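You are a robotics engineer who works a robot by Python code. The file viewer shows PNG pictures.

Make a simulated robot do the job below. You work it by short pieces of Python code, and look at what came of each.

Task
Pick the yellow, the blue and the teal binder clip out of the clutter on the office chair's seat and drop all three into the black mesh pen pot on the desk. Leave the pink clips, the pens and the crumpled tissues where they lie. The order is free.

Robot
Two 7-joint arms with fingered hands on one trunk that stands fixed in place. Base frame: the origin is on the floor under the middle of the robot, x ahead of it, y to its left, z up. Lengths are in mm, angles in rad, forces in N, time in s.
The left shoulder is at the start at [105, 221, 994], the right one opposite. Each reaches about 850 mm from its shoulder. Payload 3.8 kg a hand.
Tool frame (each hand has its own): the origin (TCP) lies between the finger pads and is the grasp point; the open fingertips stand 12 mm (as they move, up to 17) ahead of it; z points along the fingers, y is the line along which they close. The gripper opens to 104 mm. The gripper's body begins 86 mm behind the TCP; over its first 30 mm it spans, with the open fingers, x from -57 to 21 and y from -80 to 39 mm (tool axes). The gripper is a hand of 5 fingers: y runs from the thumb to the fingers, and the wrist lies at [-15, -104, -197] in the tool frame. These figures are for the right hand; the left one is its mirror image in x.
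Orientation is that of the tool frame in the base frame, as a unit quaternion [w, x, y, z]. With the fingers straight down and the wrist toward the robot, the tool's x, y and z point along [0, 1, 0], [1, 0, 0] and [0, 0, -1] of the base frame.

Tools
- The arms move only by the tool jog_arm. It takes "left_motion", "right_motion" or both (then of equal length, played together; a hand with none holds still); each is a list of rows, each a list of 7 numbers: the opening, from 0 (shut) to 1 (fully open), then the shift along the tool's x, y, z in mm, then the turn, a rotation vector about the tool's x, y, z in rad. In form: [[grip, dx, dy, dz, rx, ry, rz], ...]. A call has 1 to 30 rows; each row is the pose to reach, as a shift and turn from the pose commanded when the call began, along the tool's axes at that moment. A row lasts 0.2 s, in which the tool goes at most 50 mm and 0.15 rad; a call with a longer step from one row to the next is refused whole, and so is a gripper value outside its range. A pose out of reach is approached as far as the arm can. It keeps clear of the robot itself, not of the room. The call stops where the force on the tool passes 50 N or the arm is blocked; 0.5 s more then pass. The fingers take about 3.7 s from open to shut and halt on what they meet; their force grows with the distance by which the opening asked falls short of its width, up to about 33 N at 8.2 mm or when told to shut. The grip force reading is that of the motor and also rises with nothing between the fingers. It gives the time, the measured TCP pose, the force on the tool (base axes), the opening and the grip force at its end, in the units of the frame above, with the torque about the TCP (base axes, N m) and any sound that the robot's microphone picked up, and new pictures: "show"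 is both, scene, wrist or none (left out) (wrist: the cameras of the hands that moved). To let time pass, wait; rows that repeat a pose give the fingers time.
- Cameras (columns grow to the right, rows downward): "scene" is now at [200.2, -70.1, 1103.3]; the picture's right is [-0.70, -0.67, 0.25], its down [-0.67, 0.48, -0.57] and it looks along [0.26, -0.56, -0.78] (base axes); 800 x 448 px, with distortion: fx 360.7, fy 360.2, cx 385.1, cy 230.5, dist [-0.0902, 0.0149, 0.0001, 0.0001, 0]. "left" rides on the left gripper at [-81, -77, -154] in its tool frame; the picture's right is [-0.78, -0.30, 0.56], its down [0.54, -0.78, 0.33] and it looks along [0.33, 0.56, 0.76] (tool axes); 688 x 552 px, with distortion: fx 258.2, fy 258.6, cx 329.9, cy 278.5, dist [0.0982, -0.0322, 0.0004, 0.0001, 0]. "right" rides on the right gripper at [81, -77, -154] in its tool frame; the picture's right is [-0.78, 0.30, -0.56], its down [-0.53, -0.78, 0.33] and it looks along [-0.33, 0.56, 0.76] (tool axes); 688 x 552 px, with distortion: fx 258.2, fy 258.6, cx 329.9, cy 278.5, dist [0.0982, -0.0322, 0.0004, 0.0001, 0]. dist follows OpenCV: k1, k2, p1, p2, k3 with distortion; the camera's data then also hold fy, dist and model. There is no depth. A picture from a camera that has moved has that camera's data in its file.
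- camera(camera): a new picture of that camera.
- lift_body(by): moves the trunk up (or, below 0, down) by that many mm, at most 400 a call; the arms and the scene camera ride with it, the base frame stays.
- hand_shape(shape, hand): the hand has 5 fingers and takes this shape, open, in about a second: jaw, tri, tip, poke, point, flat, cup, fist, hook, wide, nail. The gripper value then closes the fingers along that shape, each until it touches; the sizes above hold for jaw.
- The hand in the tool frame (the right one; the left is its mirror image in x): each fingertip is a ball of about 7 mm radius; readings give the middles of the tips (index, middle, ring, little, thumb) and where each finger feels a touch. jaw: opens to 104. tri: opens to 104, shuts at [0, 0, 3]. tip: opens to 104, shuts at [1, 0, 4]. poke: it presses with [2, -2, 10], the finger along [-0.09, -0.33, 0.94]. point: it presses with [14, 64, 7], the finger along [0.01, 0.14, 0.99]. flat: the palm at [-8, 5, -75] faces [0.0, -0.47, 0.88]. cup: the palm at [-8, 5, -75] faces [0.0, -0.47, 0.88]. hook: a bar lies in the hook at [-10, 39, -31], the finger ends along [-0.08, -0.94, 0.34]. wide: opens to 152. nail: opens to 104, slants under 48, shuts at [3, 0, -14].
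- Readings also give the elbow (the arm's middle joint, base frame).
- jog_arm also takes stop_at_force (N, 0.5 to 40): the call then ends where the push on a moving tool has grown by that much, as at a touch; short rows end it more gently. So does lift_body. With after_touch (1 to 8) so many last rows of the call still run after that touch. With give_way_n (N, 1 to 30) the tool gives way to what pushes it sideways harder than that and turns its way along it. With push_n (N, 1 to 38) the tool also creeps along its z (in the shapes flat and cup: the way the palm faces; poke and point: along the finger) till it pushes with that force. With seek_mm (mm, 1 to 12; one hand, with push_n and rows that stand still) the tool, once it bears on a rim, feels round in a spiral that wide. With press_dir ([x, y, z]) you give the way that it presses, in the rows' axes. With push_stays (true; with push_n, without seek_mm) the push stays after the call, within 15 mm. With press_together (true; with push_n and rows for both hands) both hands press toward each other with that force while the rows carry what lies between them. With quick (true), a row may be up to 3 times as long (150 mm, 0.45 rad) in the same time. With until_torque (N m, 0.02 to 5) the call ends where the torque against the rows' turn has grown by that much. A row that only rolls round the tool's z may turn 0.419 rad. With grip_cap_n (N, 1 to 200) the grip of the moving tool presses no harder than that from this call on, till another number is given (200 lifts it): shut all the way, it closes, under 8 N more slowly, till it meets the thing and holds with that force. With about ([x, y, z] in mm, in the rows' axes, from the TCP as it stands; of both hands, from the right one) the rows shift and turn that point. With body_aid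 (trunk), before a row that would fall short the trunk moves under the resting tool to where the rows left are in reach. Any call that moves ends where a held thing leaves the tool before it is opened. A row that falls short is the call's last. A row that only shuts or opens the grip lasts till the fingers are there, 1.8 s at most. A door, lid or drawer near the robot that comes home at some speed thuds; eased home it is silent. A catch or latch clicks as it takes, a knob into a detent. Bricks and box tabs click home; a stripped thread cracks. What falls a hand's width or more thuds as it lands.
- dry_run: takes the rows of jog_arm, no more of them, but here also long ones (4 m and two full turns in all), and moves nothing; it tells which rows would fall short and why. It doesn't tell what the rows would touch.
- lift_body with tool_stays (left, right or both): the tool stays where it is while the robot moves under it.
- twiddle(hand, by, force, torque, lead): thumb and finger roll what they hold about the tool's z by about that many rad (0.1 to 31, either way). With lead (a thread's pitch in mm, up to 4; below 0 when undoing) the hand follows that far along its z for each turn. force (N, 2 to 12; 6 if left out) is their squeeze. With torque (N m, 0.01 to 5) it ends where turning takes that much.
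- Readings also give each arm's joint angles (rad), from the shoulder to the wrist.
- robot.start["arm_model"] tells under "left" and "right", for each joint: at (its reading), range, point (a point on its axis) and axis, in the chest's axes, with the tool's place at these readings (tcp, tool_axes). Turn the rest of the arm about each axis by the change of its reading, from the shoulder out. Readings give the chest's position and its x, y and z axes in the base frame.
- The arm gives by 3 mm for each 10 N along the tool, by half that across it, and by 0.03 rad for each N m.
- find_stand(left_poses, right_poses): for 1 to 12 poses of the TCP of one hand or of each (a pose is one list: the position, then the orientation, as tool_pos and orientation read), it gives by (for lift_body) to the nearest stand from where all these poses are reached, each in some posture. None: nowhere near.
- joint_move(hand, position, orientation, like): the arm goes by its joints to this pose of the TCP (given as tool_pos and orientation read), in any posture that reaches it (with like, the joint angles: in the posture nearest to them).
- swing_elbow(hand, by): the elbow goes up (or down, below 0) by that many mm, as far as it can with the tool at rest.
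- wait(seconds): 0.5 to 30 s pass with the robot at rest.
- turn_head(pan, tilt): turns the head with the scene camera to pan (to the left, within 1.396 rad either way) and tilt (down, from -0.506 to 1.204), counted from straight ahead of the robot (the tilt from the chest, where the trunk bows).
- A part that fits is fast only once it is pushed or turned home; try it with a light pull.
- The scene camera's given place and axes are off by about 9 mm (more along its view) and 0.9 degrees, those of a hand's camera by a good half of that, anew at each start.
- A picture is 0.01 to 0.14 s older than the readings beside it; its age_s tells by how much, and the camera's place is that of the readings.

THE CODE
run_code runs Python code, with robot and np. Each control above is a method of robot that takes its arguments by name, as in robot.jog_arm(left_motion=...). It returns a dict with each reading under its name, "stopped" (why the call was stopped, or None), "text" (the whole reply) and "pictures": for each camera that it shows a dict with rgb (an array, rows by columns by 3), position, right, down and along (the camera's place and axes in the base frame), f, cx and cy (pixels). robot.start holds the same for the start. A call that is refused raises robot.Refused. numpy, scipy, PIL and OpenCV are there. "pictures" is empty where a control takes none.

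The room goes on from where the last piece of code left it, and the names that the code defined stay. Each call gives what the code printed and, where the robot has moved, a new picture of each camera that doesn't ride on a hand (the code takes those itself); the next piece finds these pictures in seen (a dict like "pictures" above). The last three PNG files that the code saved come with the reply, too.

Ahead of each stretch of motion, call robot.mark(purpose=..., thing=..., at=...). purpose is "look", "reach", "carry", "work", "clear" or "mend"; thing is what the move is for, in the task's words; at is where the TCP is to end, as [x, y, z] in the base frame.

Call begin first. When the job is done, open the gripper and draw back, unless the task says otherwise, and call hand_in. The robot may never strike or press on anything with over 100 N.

Request:
begin()

```text
The code runs in /workdir/runs/start0.
time_s: 0.0
left_tool_pos: [489.4, -96.6, 1139.3]
left_orientation: [0.0, 0.706, 0.708, 0.0]
left_force: [1.1, -0.2, -0.3]
left_torque: [0.03, 0.02, 0.0]
left_finger_gap: 103.7
left_finger_force: 0.1
left_shape: jaw
left_fingertips: [[-6.6, 58.5, 3.4], [10.9, 58.6, 4.3], [27.7, 60.4, 0.4], [42.6, 57.1, -19.1], [0.4, -59.7, 1.7]]
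left_joint angles: [2.419, -0.033, -1.058, 1.257, 1.255, -2.011, 1.183]
left_elbow: [352.4, 184.0, 1147.7]
right_tool_pos: [317.5, -393.8, 1059.2]
right_orientation: [0.0, 0.707, 0.707, 0.0]
right_force: [-0.4, -0.2, -0.9]
right_torque: [-0.02, -0.03, 0.02]
right_finger_gap: 103.7
right_finger_force: 0.1
right_shape: jaw
right_fingertips: [[6.1, 58.1, 2.5], [-10.2, 59.1, 4.3], [-27.6, 59.2, 0.0], [-42.4, 57.3, -19.1], [0.6, -58.4, 2.3]]
right_joint angles: [-0.297, 1.375, 1.789, 2.18, 1.827, -2.011, 0.464]
right_elbow: [83.4, -512.2, 974.7]
trunk travel left (down, up): [-94.0, 362.0]
chest position: [67.7, 0.4, 1007.6]
chest axes: [[0.9425, 0.0001, -0.3343], [0.0, 1.0, 0.0001], [0.3343, -0.0001, 0.9425]]
head pan, tilt: [-0.836, 0.709]
at 0 s; pictures: scene
```

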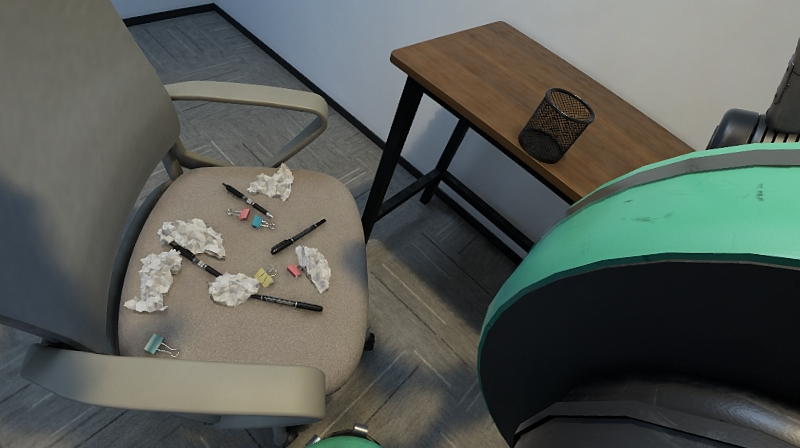

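```python
from PIL import Image
import cv2, json
print(robot.start.keys())
print(robot.start["arm_model"])
P={}
for c in ["scene","left","right"]:
    r=robot.camera(camera=c)
    p=r["pictures"][c]; P[c]=p
    print(c,{k:v for k,v in p.items() if k!='rgb'})
    im=Image.fromarray(p["rgb"])
    if c=='scene':
        im=im.crop((100,140,400,400)).resize((1200,1040),Image.LANCZOS)
    else: im=im.resize((1376,1104),Image.LANCZOS)
    im.save(c+"0.png")
```

```text
dict_keys(['stopped', 'text', 'time_s', 'left_tool_pos', 'left_orientation', 'left_force', 'left_torque', 'left_finger_gap', 'left_finger_force', 'left_shape', 'left_fingertips', 'left_joint angles', 'left_elbow', 'right_tool_pos', 'right_orientation', 'right_force', 'right_torque', 'right_finger_gap', 'right_finger_force', 'right_shape', 'right_fingertips', 'right_joint angles', 'right_elbow', 'trunk travel left (down, up)', 'chest position', 'chest axes', 'head pan, tilt', 'pictures', 'arm_model'])
{'left': {'at': [2.41955, -0.03264, -1.05715, 1.25716, 1.25437, -2.0101, 1.18333], 'range': [[-1.15192, 2.96706], [-0.40143, 2.56563], [-2.56563, 2.56563], [0.03491, 2.51327], [-2.86234, 2.86234], [-2.00713, 2.00713], [-3.00197, 3.00197]], 'point': [[39.6, 152.2, 0.2], [39.6, 221.2, 0.1], [97.5, 218.4, 65.9], [221.0, 186.0, 228.2], [225.8, 105.1, 301.1], [189.0, -81.8, 417.1], [234.9, -81.8, 386.8]], 'axis': [[0.0, -1.0, 0.0001], [-0.7506, 0.0001, 0.6607], [-0.6604, 0.0326, -0.7502], [0.6431, -0.4912, -0.5874], [0.165, 0.838, -0.5201], [-0.5106, -0.3786, -0.772], [-0.8339, -0.0007, 0.5519]], 'slides': [False, False, False, False, False, False, False], 'tcp': [353.3, -96.7, 266.1], 'tool_axes': [[-0.001, 1.0, -0.0003], [0.9426, 0.0011, 0.3339], [0.3339, 0.0001, -0.9426]]}, 'right': {'at': [-0.29618, 1.3748, 1.78931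, 2.18061, 1.82701, -2.0101, 0.46478], 'range': [[-1.15192, 2.96706], [-0.40143, 2.56563], [-2.56563, 2.56563], [0.03491, 2.51327], [-2.86234, 2.86234], [-2.00713, 2.00713], [-3.00197, 3.00197]], 'point': [[39.6, -151.9, 0.2], [39.6, -221.0, 0.2], [34.6, -306.9, -16.1], [25.2, -513.0, -25.2], [34.6, -497.4, 82.3], [55.0, -406.9, 285.1], [100.9, -406.9, 254.8]], 'axis': [[0.0, -1.0, 0.0001], [-0.9565, 0.0001, 0.2917], [-0.0568, -0.9809, -0.1861], [-0.9958, 0.0423, 0.0813], [0.0915, 0.406, 0.9093], [0.2471, -0.8938, 0.3742], [0.8342, -0.0003, -0.5515]], 'slides': [False, False, False, False, False, False, False], 'tcp': [219.4, -391.9, 134.1], 'tool_axes': [[0.0001, 1.0, -0.0004], [0.9425, 0.0, 0.3343], [0.3343, -0.0004, -0.9425]]}}
scene {'position': array([ 200.2,  -70.1, 1103.3]), 'right': array([-0.6988, -0.6711,  0.2478]), 'down': array([-0.6654,  0.4825, -0.5696]), 'along': array([ 0.2627, -0.5629, -0.7837]), 'f': 360.7, 'cx': 385.1, 'cy': 230.5, 'fy': 360.2, 'dist': array([-0.0902,  0.0149,  0.0001,  0.0001,  0.    ]), 'model': 'radial', 'age_s': 0.019}
left {'position': array([ 413.5, -177.8, 1293.6]), 'right': array([-0.2956, -0.777 , -0.5557]), 'down': array([-0.7775,  0.5337, -0.3326]), 'along': array([ 0.555 ,  0.3339, -0.7619]), 'f': 258.2, 'cx': 329.9, 'cy': 278.5, 'fy': 258.6, 'dist': array([ 0.0982, -0.0322,  0.0004,  0.0001,  0.    ]), 'model': 'radial', 'age_s': 0.029}
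right {'position': array([ 241.4, -309.3, 1214.5]), 'right': array([ 0.2955, -0.7764,  0.5567]), 'down': array([-0.7773, -0.5341, -0.3324]), 'along': array([ 0.5554, -0.3345, -0.7614]), 'f': 258.2, 'cx': 329.9, 'cy': 278.5, 'fy': 258.6, 'dist': array([ 0.0982, -0.0322,  0.0004,  0.0001,  0.    ]), 'model': 'radial', 'age_s': 0.047}
at 0 s; pictures: scene0.png, left0.png, right0.png
```

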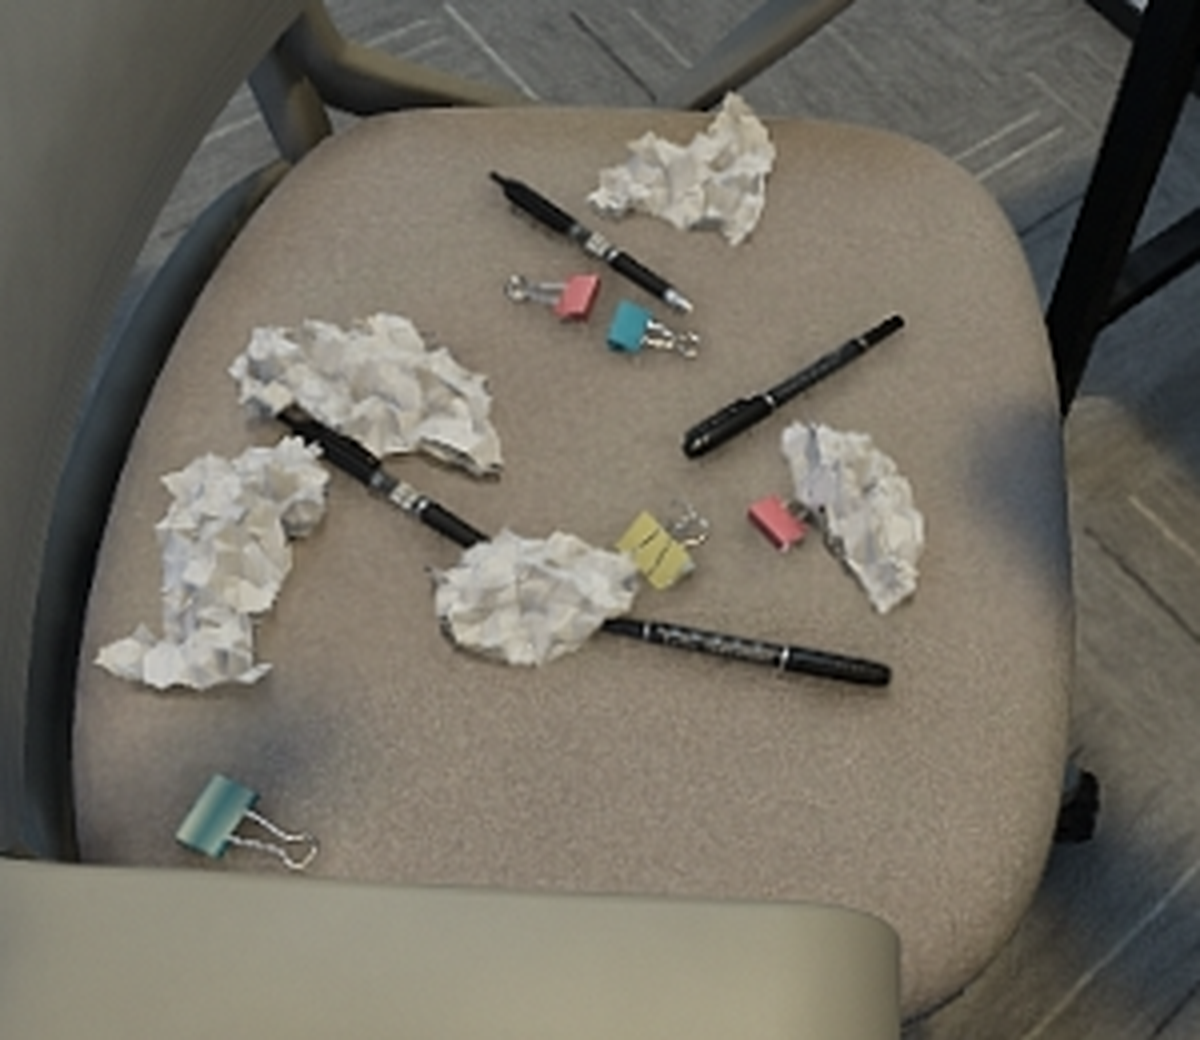

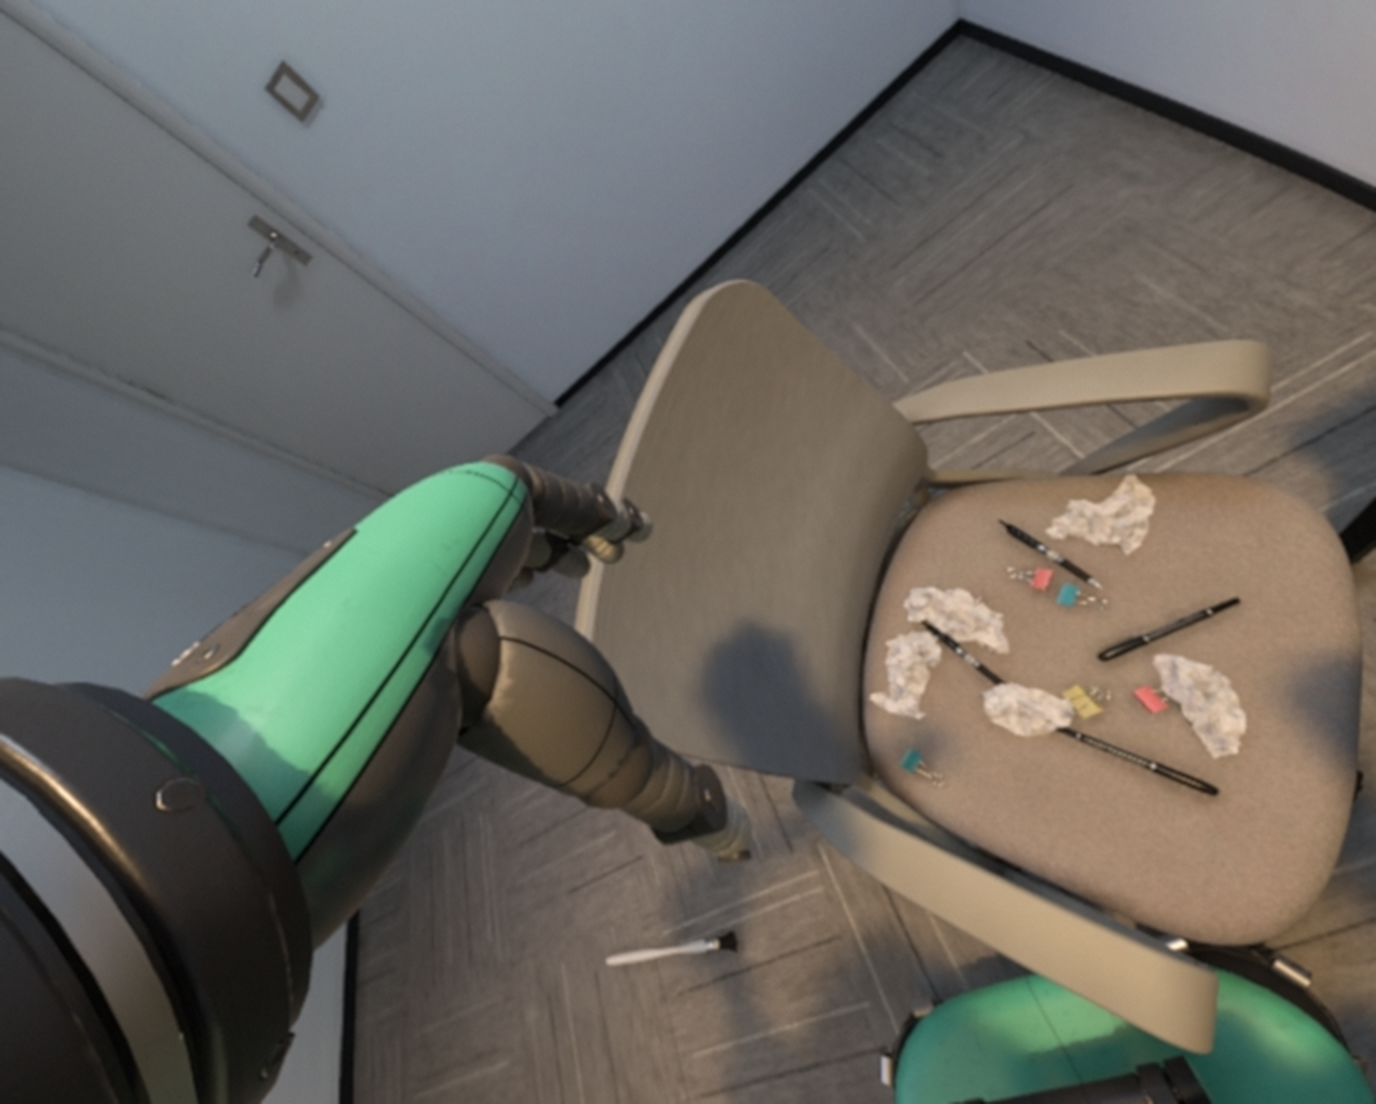

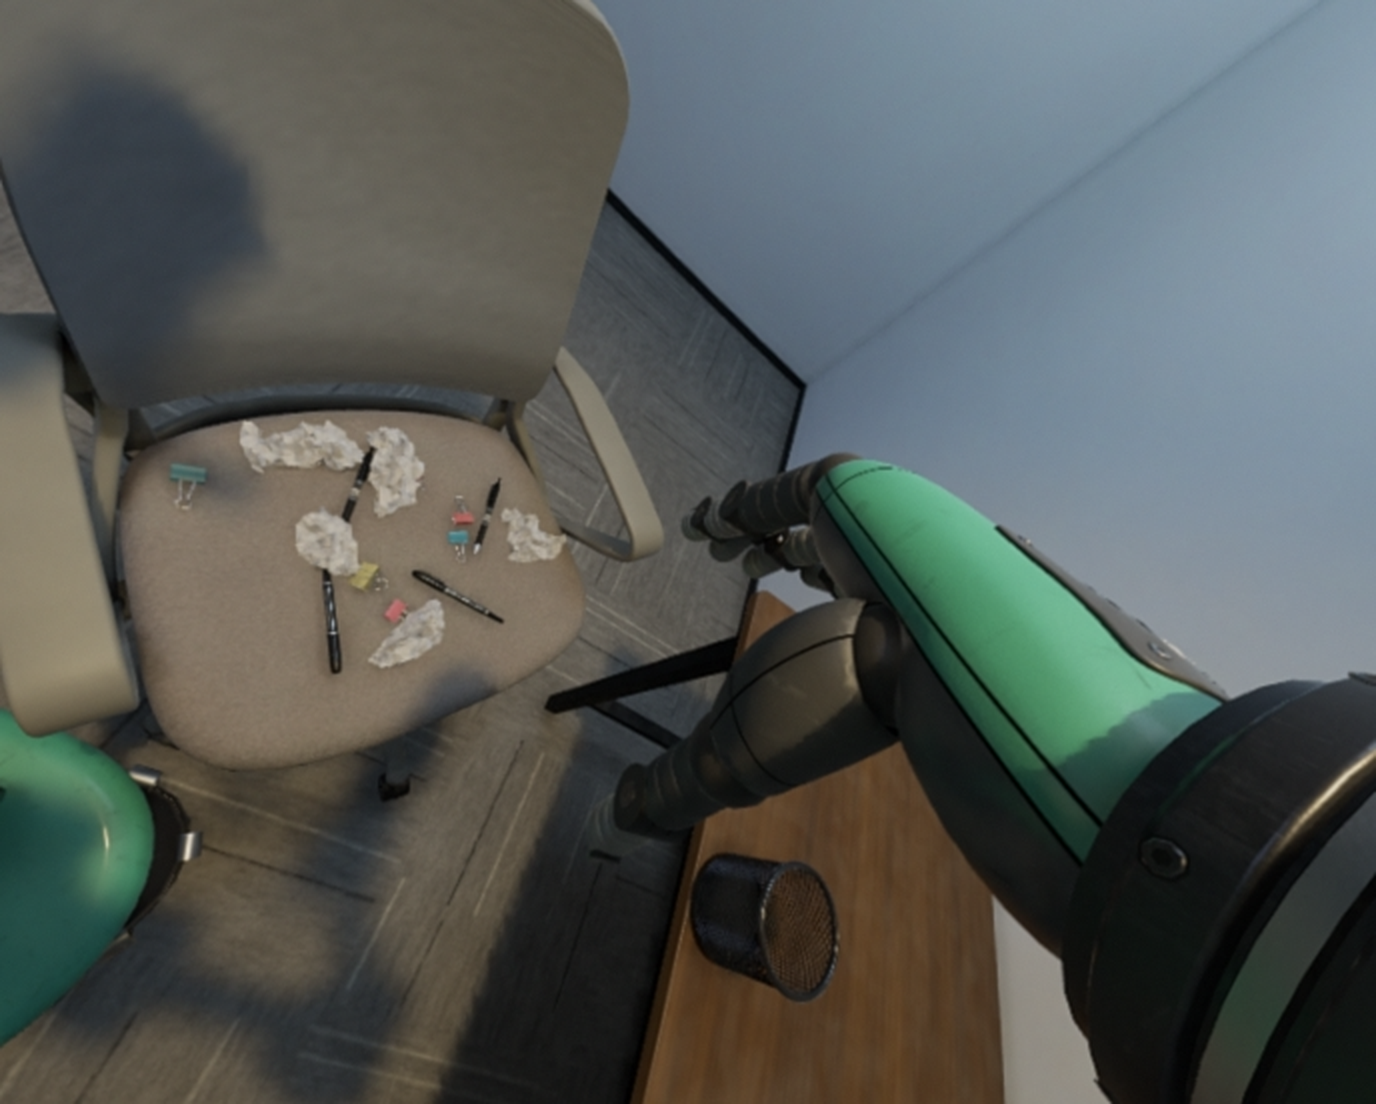

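```python
from scipy.spatial.transform import Rotation as Rot
np.set_printoptions(precision=2,suppress=True)
def Kof(p): return np.array([[p['f'],0,p['cx']],[0,p['fy'],p['cy']],[0,0,1.]])
def Rof(p): return np.array([p['right'],p['down'],p['along']])
def ray(p,u,v):
    n=cv2.undistortPointsIter(np.array([[[u,v]]],float),Kof(p),np.array(p['dist']),None,None,(3,100,1e-9))[0,0]
    d=Rof(p).T@np.array([n[0],n[1],1]); return np.array(p['position']),d/np.linalg.norm(d)
def proj(p,X):
    X=np.atleast_2d(np.array(X,float)); Xc=(X-p['position'])@Rof(p).T
    return cv2.projectPoints(Xc,np.zeros(3),np.zeros(3),Kof(p),np.array(p['dist']))[0].reshape(-1,2)
def tri(obs):
    A=np.zeros((3,3));b=np.zeros(3);rs=[]
    for p,u,v in obs:
        o,d=ray(p,u,v);M=np.eye(3)-np.outer(d,d);A+=M;b+=M@o;rs.append((o,M))
    X=np.linalg.solve(A,b)
    return X,np.array([np.linalg.norm(M@(X-o)) for o,M in rs])
def onz(p,u,v,z):
    o,d=ray(p,u,v);return o+d*(z-o[2])/d[2]
def crop(p,box,s,name,grid=10):
    from PIL import ImageDraw
    im=Image.fromarray(p['rgb']).crop(box).resize(((box[2]-box[0])*s,(box[3]-box[1])*s),Image.BICUBIC)
    d=ImageDraw.Draw(im)
    for u in range((box[0]//grid+1)*grid,box[2],grid):
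        x=(u-box[0]+.5)*s; d.line([(x,0),(x,8)],fill='yellow'); d.text((x-8,10),str(u),fill='yellow')
    for v in range((box[1]//grid+1)*grid,box[3],grid):
        y=(v-box[1]+.5)*s; d.line([(0,y),(8,y)],fill='yellow'); d.text((10,y-5),str(v),fill='yellow')
    im.save(name); return im
S,L,R=P['scene'],P['left'],P['right']
def s_(x,y): return (S,100+x/4-.5,140+y/4-.5)
def l_(x,y): return (L,x/2-.5,y/2-.5)
def r_(x,y): return (R,x/2-.5,y/2-.5)
pts={
'teal':[s_(217,815),l_(912,761),r_(187,472)],
'yellow':[s_(655,550),l_(1082,702),r_(365,576)],
'blue':[s_(629,327),l_(1068,596),r_(458,538)],
'pink1':[s_(578,297),l_(1042,579),r_(462,518)],
'pink2':[s_(777,521),l_(1151,699),r_(396,611)],
'pen1end':[s_(888,676),l_(1215,791),r_(336,670)],
'pen2a':[s_(688,450),l_(1101,657),r_(415,573)],
'pen2b':[s_(901,320),l_(1238,600),r_(502,621)],
'pen3a':[s_(492,175),l_(1001,521),r_(499,479)],
'pen3b':[s_(690,309),l_(1101,587),r_(476,553)],
}
for k,o in pts.items(): print(k,*tri(o))
crop(S,(490,70,620,180),8,'a.png'); crop(R,(320,410,440,515),8,'b.png'); crop(R,(70,200,300,350),6,'c.png')
```

```text
teal [500.91 -46.12 456.67] [7.99 7.47 9.28]
yellow [ 491.7  -257.04  454.69] [5.7  4.26 6.46]
blue [ 606.61 -323.18  456.1 ] [4.67 3.74 5.57]
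pink1 [ 638.6  -313.09  456.55] [5.22 5.11 6.32]
pink2 [ 469.6  -313.06  453.76] [6.13 4.76 6.83]
pen1end [ 372.53 -298.54  460.45] [8.88 5.5  8.57]
pen2a [ 528.48 -303.99  453.1 ] [5.24 4.79 6.24]
pen2b [ 525.75 -440.39  460.24] [6.32 4.35 6.51]
pen3a [ 736.64 -324.27  454.83] [4.12 5.21 5.24]
pen3b [ 600.25 -356.52  454.44] [5.64 3.93 6.51]
at 0 s; pictures: a.png, b.png, c.png
```

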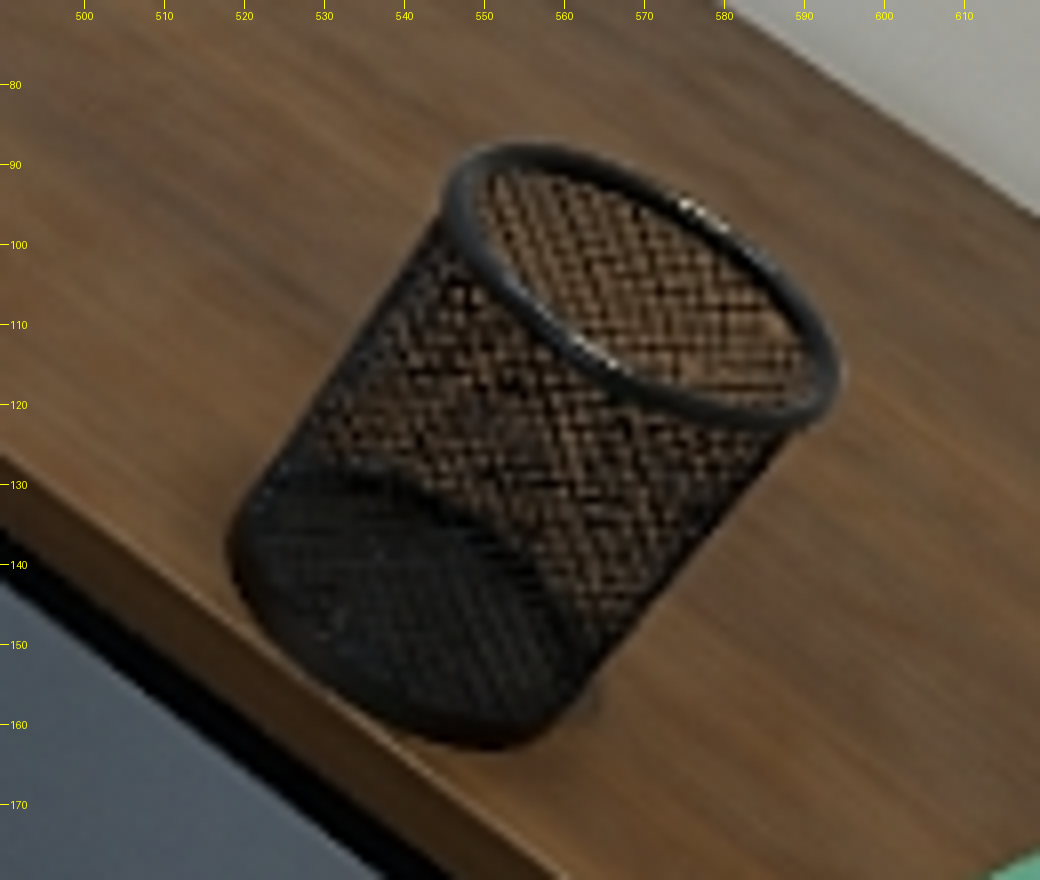

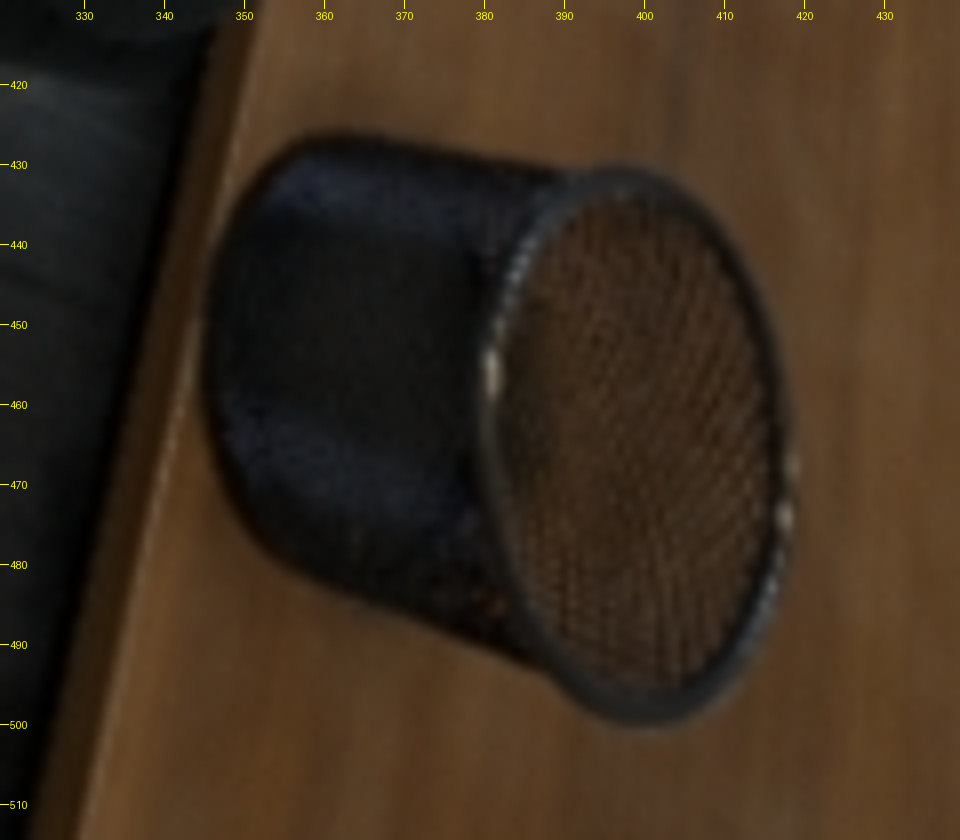

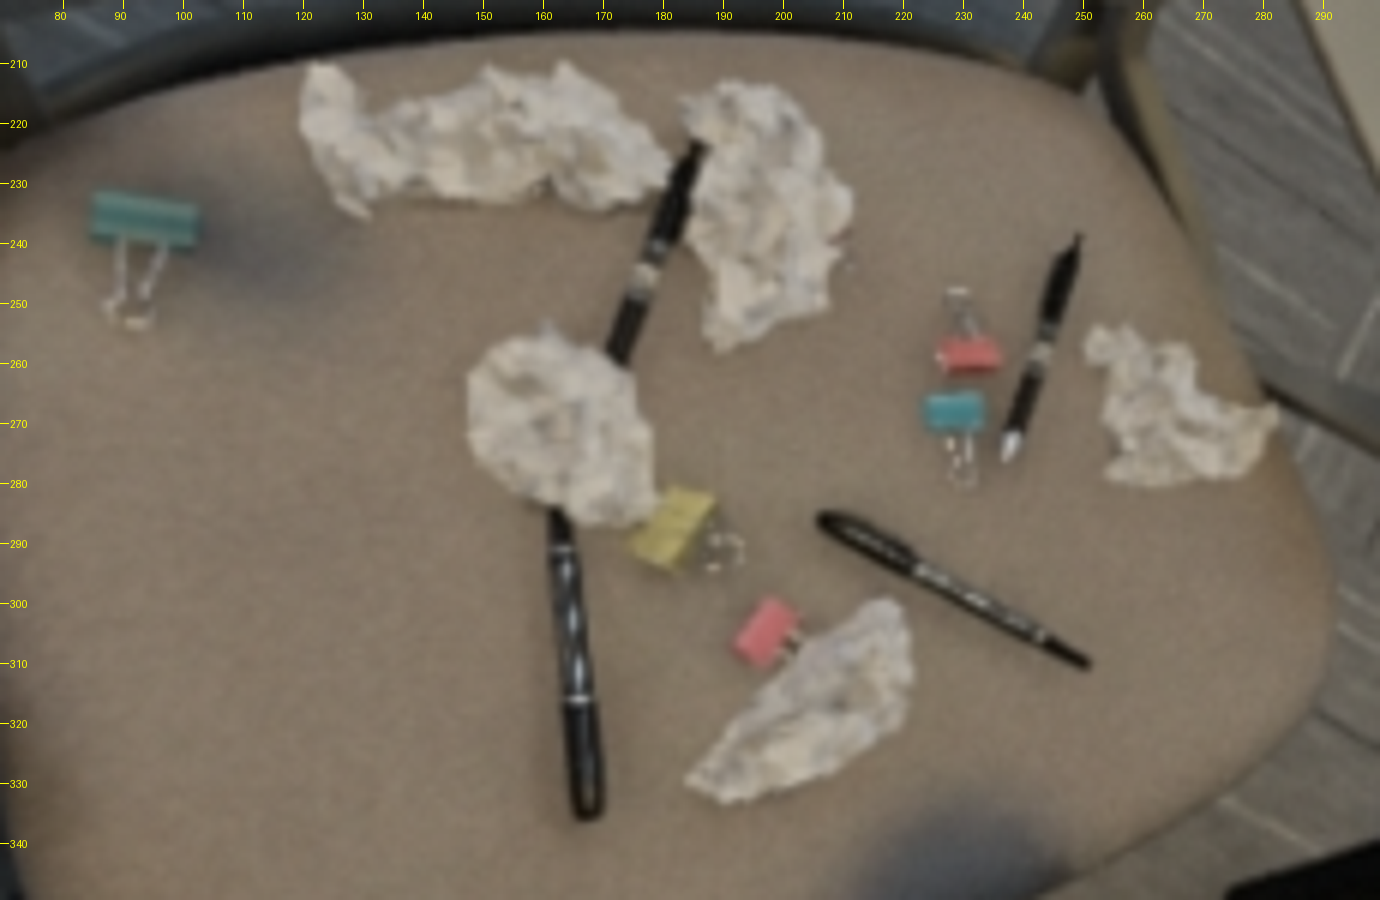

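```python
crop(S,(0,0,440,448),3,'a.png',20); crop(L,(270,0,688,552),3,'b.png',20); crop(R,(0,0,440,420),3,'c.png',20)
print(tri([(S,569.5,105),(R,399,465)]))
print(tri([(S,541,145),(R,364.5,455)]))
```

```text
(array([ 280.05, -704.17,  843.64]), array([2.71, 2.71]))
(array([ 279.75, -710.53,  751.47]), array([3.83, 3.83]))
at 0 s; pictures: a.png, b.png, c.png
```

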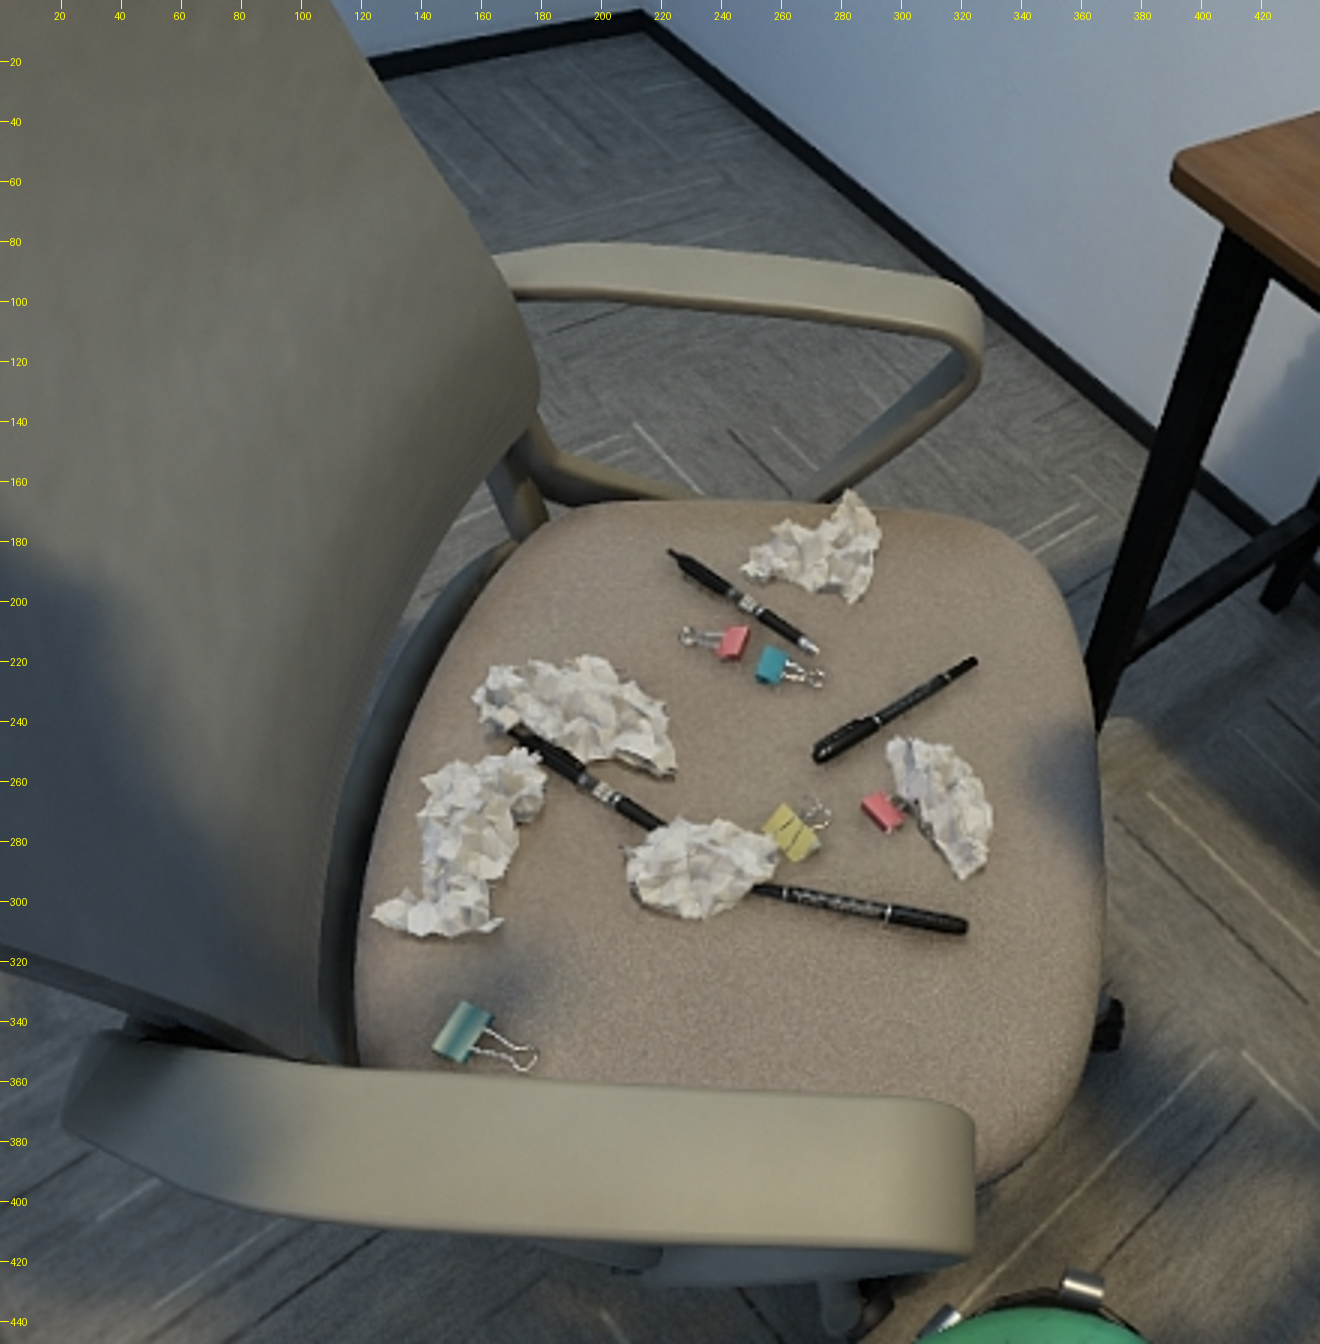

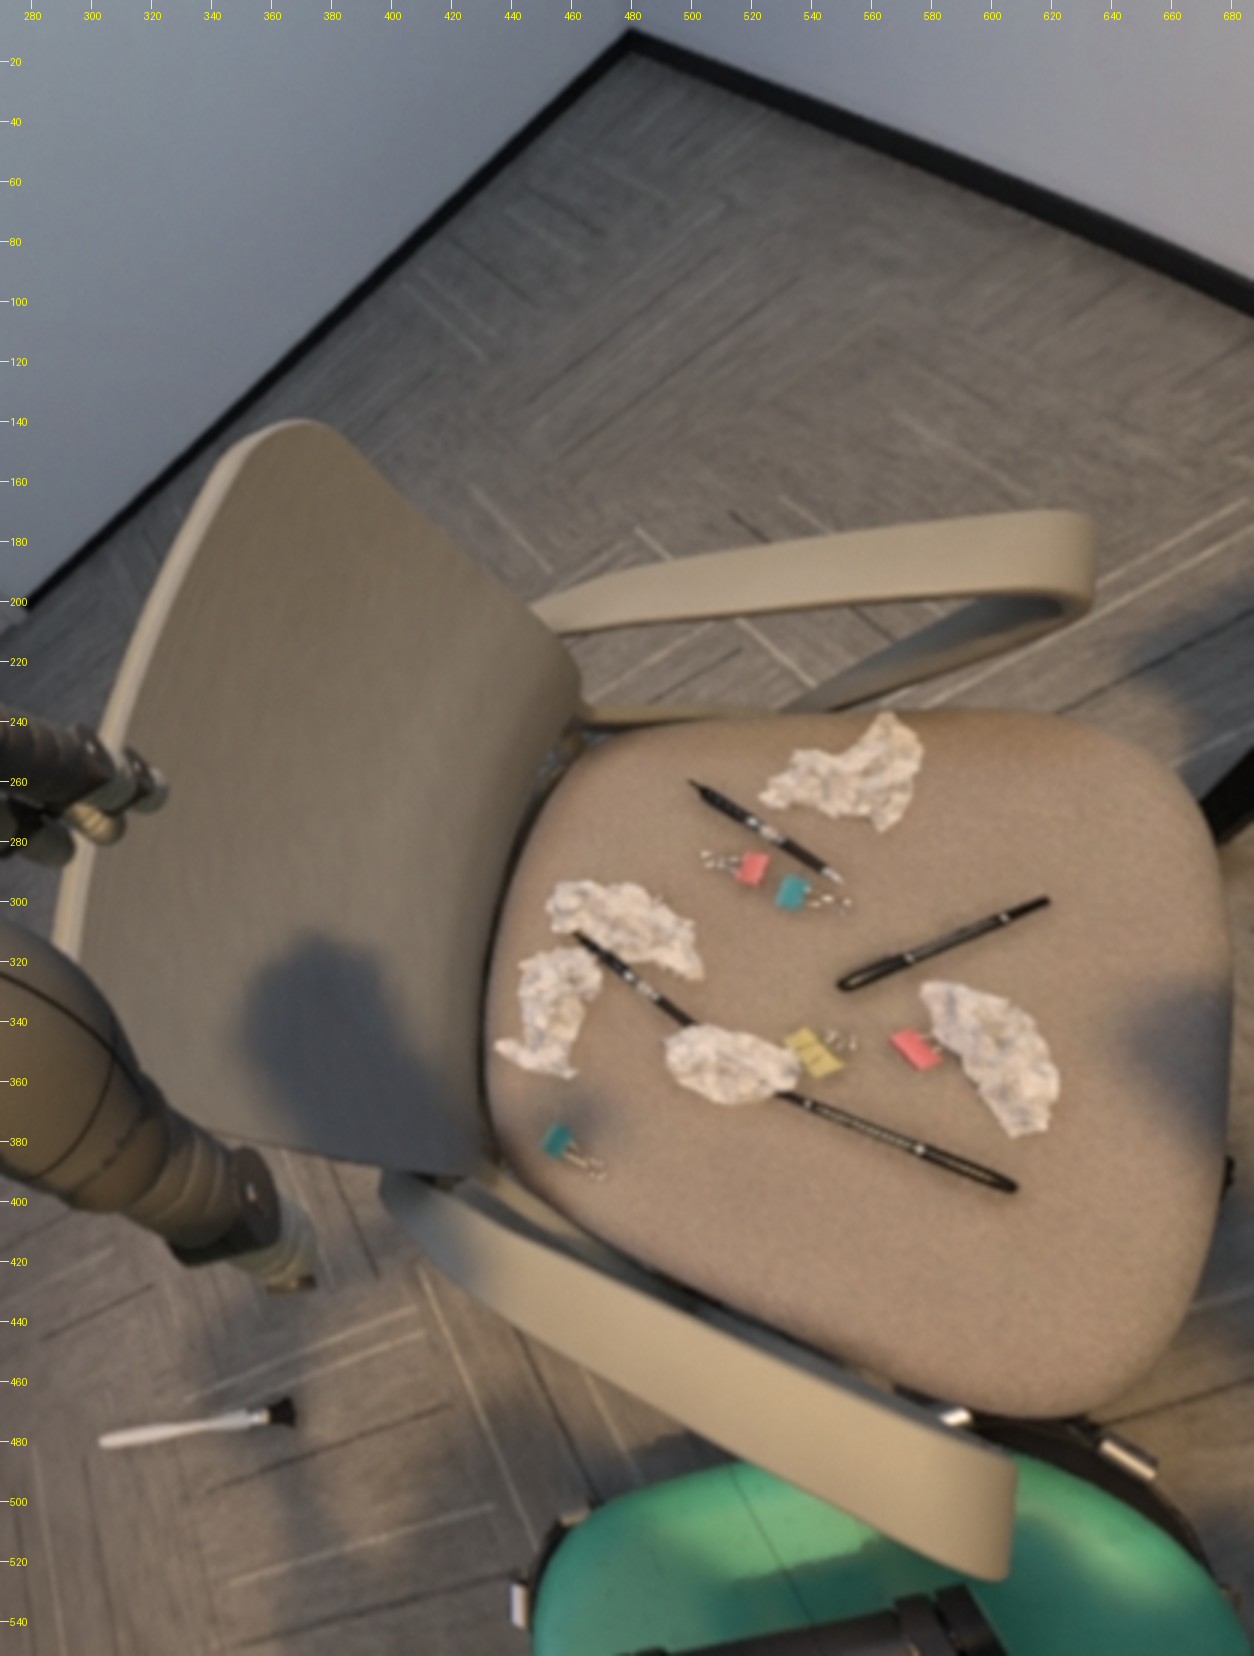

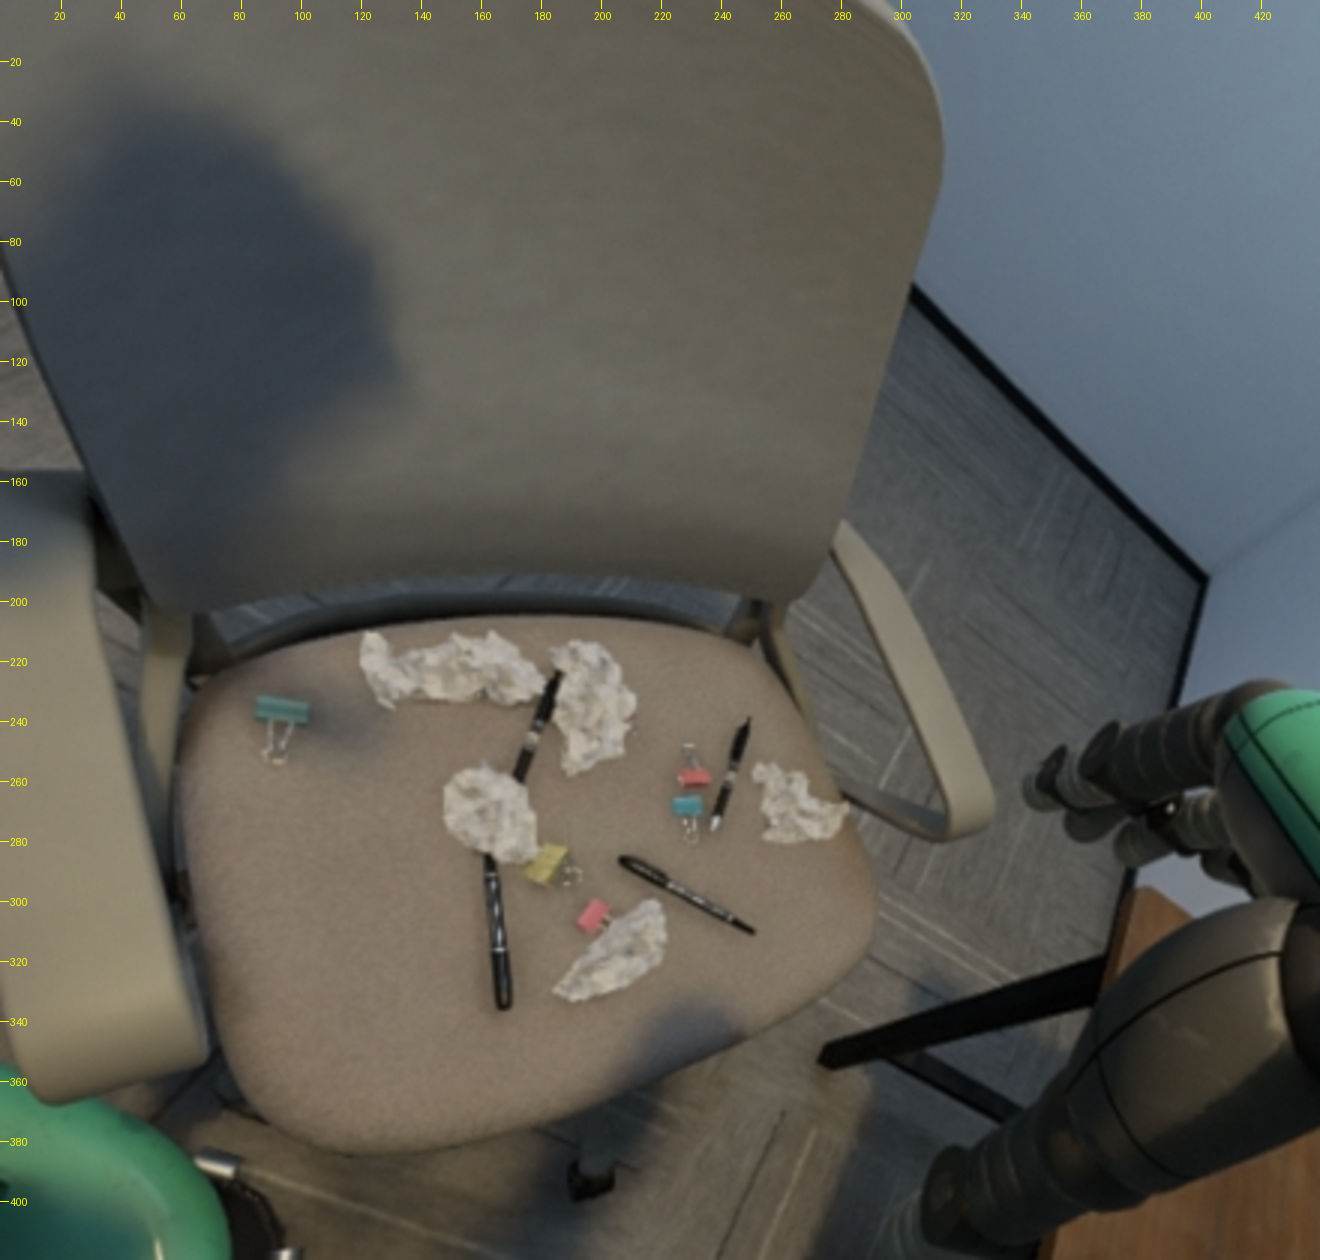

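```python
from scipy.optimize import least_squares
def a_(x,y): return (S,x/3-.5,y/3-.5)
def b_(x,y): return (L,270+x/3-.5,y/3-.5)
def c_(x,y): return (R,x/3-.5,y/3-.5)
pts['corner']=[a_(642,10),b_(630,28),c_(1210,578)]
pts['deskc']=[a_(1175,158),c_(1141,887)]
pts['potrim']=[(S,569.5,105),(R,399,465)]
pts['potbot']=[(S,541,145),(R,364.5,455)]
pts['basew']=[a_(1083,1285),b_(1128,1458),c_(218,1163)]
pts['pen1ring']=[a_(889,913),b_(919,1149),c_(499,947)]
pts['pen4lab']=[a_(603,793),b_(643,985),c_(532,736)]
def corr(p,x):
    q=dict(p); Rm=Rof(p); U,_,Vt=np.linalg.svd(Rm); Rm=U@Vt
    q['position']=np.array(p['position'])+Rm.T@x[:3]
    R2=Rot.from_rotvec(x[3:6]).as_matrix()@Rm
    q['right'],q['down'],q['along']=R2; return q
keys=list(pts)
def res(x):
    cs={id(S):corr(S,x[:6]),id(L):corr(L,x[6:12]),id(R):corr(R,x[12:18])}
    r=[]
    for i,k in enumerate(keys):
        X=x[18+3*i:21+3*i]
        for p,u,v in pts[k]: r+=list((proj(cs[id(p)],X)[0]-[u,v])/(0.5 if k not in('deskc','basew','potbot','potrim') else 1.2))
    r+=list(x[:3]/[5,5,8])+list(x[3:6]/.009)+list(x[6:9]/3)+list(x[9:12]/.006)+list(x[12:15]/3)+list(x[15:18]/.006)
    return np.array(r)
x0=np.concatenate([np.zeros(18)]+[tri(pts[k])[0] for k in keys])
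sol=least_squares(res,x0,x_scale='jac');x=sol.x
print(sol.cost); xb=x[:18].reshape(3,6); print(xb[:,:3],np.degrees(xb[:,3:]))
for i,k in enumerate(keys): print(k,x[18+3*i:21+3*i])
print(sol.fun)
S2,L2,R2=corr(S,xb[0]),corr(L,xb[1]),corr(R,xb[2])
def ortho(p,cx,cy,z,half,s,name=None,grid=20):
    # up = +x, left = +y
    n=int(2*half*s); ii,jj=np.mgrid[0:n,0:n]
    X=np.stack([cx+half-(ii+.5)/s,cy+half-(jj+.5)/s,np.full((n,n),z)],-1).reshape(-1,3)
    Xc=(X-p['position'])@Rof(p).T; a=Xc[:,0]/Xc[:,2]; b=Xc[:,1]/Xc[:,2]; r2=a*a+b*b; k=p['dist']
    f=1+k[0]*r2+k[1]*r2**2
    u=p['f']*(a*f+2*k[2]*a*b+k[3]*(r2+2*a*a))+p['cx']; v=p['fy']*(b*f+k[2]*(r2+2*b*b)+2*k[3]*a*b)+p['cy']
    im=cv2.remap(p['rgb'],u.reshape(n,n).astype('f4'),v.reshape(n,n).astype('f4'),cv2.INTER_CUBIC)
    for gx in range(int(np.ceil((cx-half)/grid))*grid,int(cx+half),grid):
        i=int((cx+half-gx)*s); cv2.putText(im,str(gx),(2,i+4),0,.4,(255,255,0),1)
        for gy in range(int(np.ceil((cy-half)/grid))*grid,int(cy+half),grid):
            j=int((cy+half-gy)*s); cv2.circle(im,(j,i),1,(255,255,0),-1)
    for gy in range(int(np.ceil((cy-half)/grid))*grid,int(cy+half),grid):
        j=int((cy+half-gy)*s); cv2.putText(im,str(gy),(j-16,12),0,.4,(255,255,0),1)
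    if name: Image.fromarray(im).save(name)
    return im
ortho(S2,550,-260,460,300,2,'a.png',50);ortho(R2,550,-260,460,300,2,'b.png',50);ortho(L2,550,-260,460,300,2,'c.png',50);
```

```text
209.54154011469618
[[-6.4  -0.4  19.69]
 [ 1.19 -0.32 -0.7 ]
 [-0.18 -0.13 -3.59]] [[-0.68  0.1  -0.98]
 [ 0.31  0.08 -0.65]
 [-0.18  0.07  0.77]]
teal [488.08 -55.97 501.76]
yellow [ 482.62 -253.43  491.1 ]
blue [ 591.44 -316.33  492.  ]
pink1 [ 621.46 -307.02  492.61]
pink2 [ 462.02 -306.77  487.9 ]
pen1end [ 370.14 -293.28  491.65]
pen2a [ 517.55 -298.06  488.65]
pen2b [ 516.19 -429.02  490.54]
pen3a [ 713.   -317.36  493.54]
pen3b [ 585.8  -348.29  488.8 ]
corner [ 2079.67 -1060.22   197.43]
deskc [ 634.47 -669.86  743.6 ]
potrim [ 288.02 -731.96  822.37]
potbot [ 287.83 -733.19  730.54]
basew [ 201.15 -230.94  401.84]
pen1ring [ 405.75 -265.04  491.64]
pen4lab [ 573.84 -183.99  490.25]
[-1.63  0.67  1.96  1.77  1.99 -0.62  0.61  0.95  0.86 -0.98 -0.47 -1.88
  0.1   0.37  0.57 -0.86 -0.77 -0.71 -0.49 -0.    0.28  0.34  0.44  0.13
  1.52  0.5  -0.23 -1.01 -0.92 -1.24  0.92  0.42  0.14 -0.87 -0.73 -0.9
  1.28  0.46 -0.24 -0.77 -0.67 -1.18  0.55 -0.15 -0.19 -0.72 -1.08  0.17
 -0.04 -0.05 -0.11  0.3   0.32  0.1   0.03 -0.15  0.16 -0.9  -1.19  0.3
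  0.51  0.22 -0.24  0.22  0.51 -0.54 -0.47 -0.42 -0.2   0.83  0.1   0.07
  0.03 -0.1  -0.01 -0.   -0.    0.01 -4.91 -7.91 -7.55  7.16  3.44 11.56
  0.7   0.24  0.1  -0.86 -0.77 -0.56 -1.47 -0.03  0.8   1.49  1.54  0.49
 -1.28 -0.08  2.46 -1.32  0.19 -1.9   0.4  -0.11 -0.23  0.89  0.24 -1.89
 -0.06 -0.04 -1.2  -0.51  0.19  2.25]
at 0 s; pictures: a.png, b.png, c.png
```

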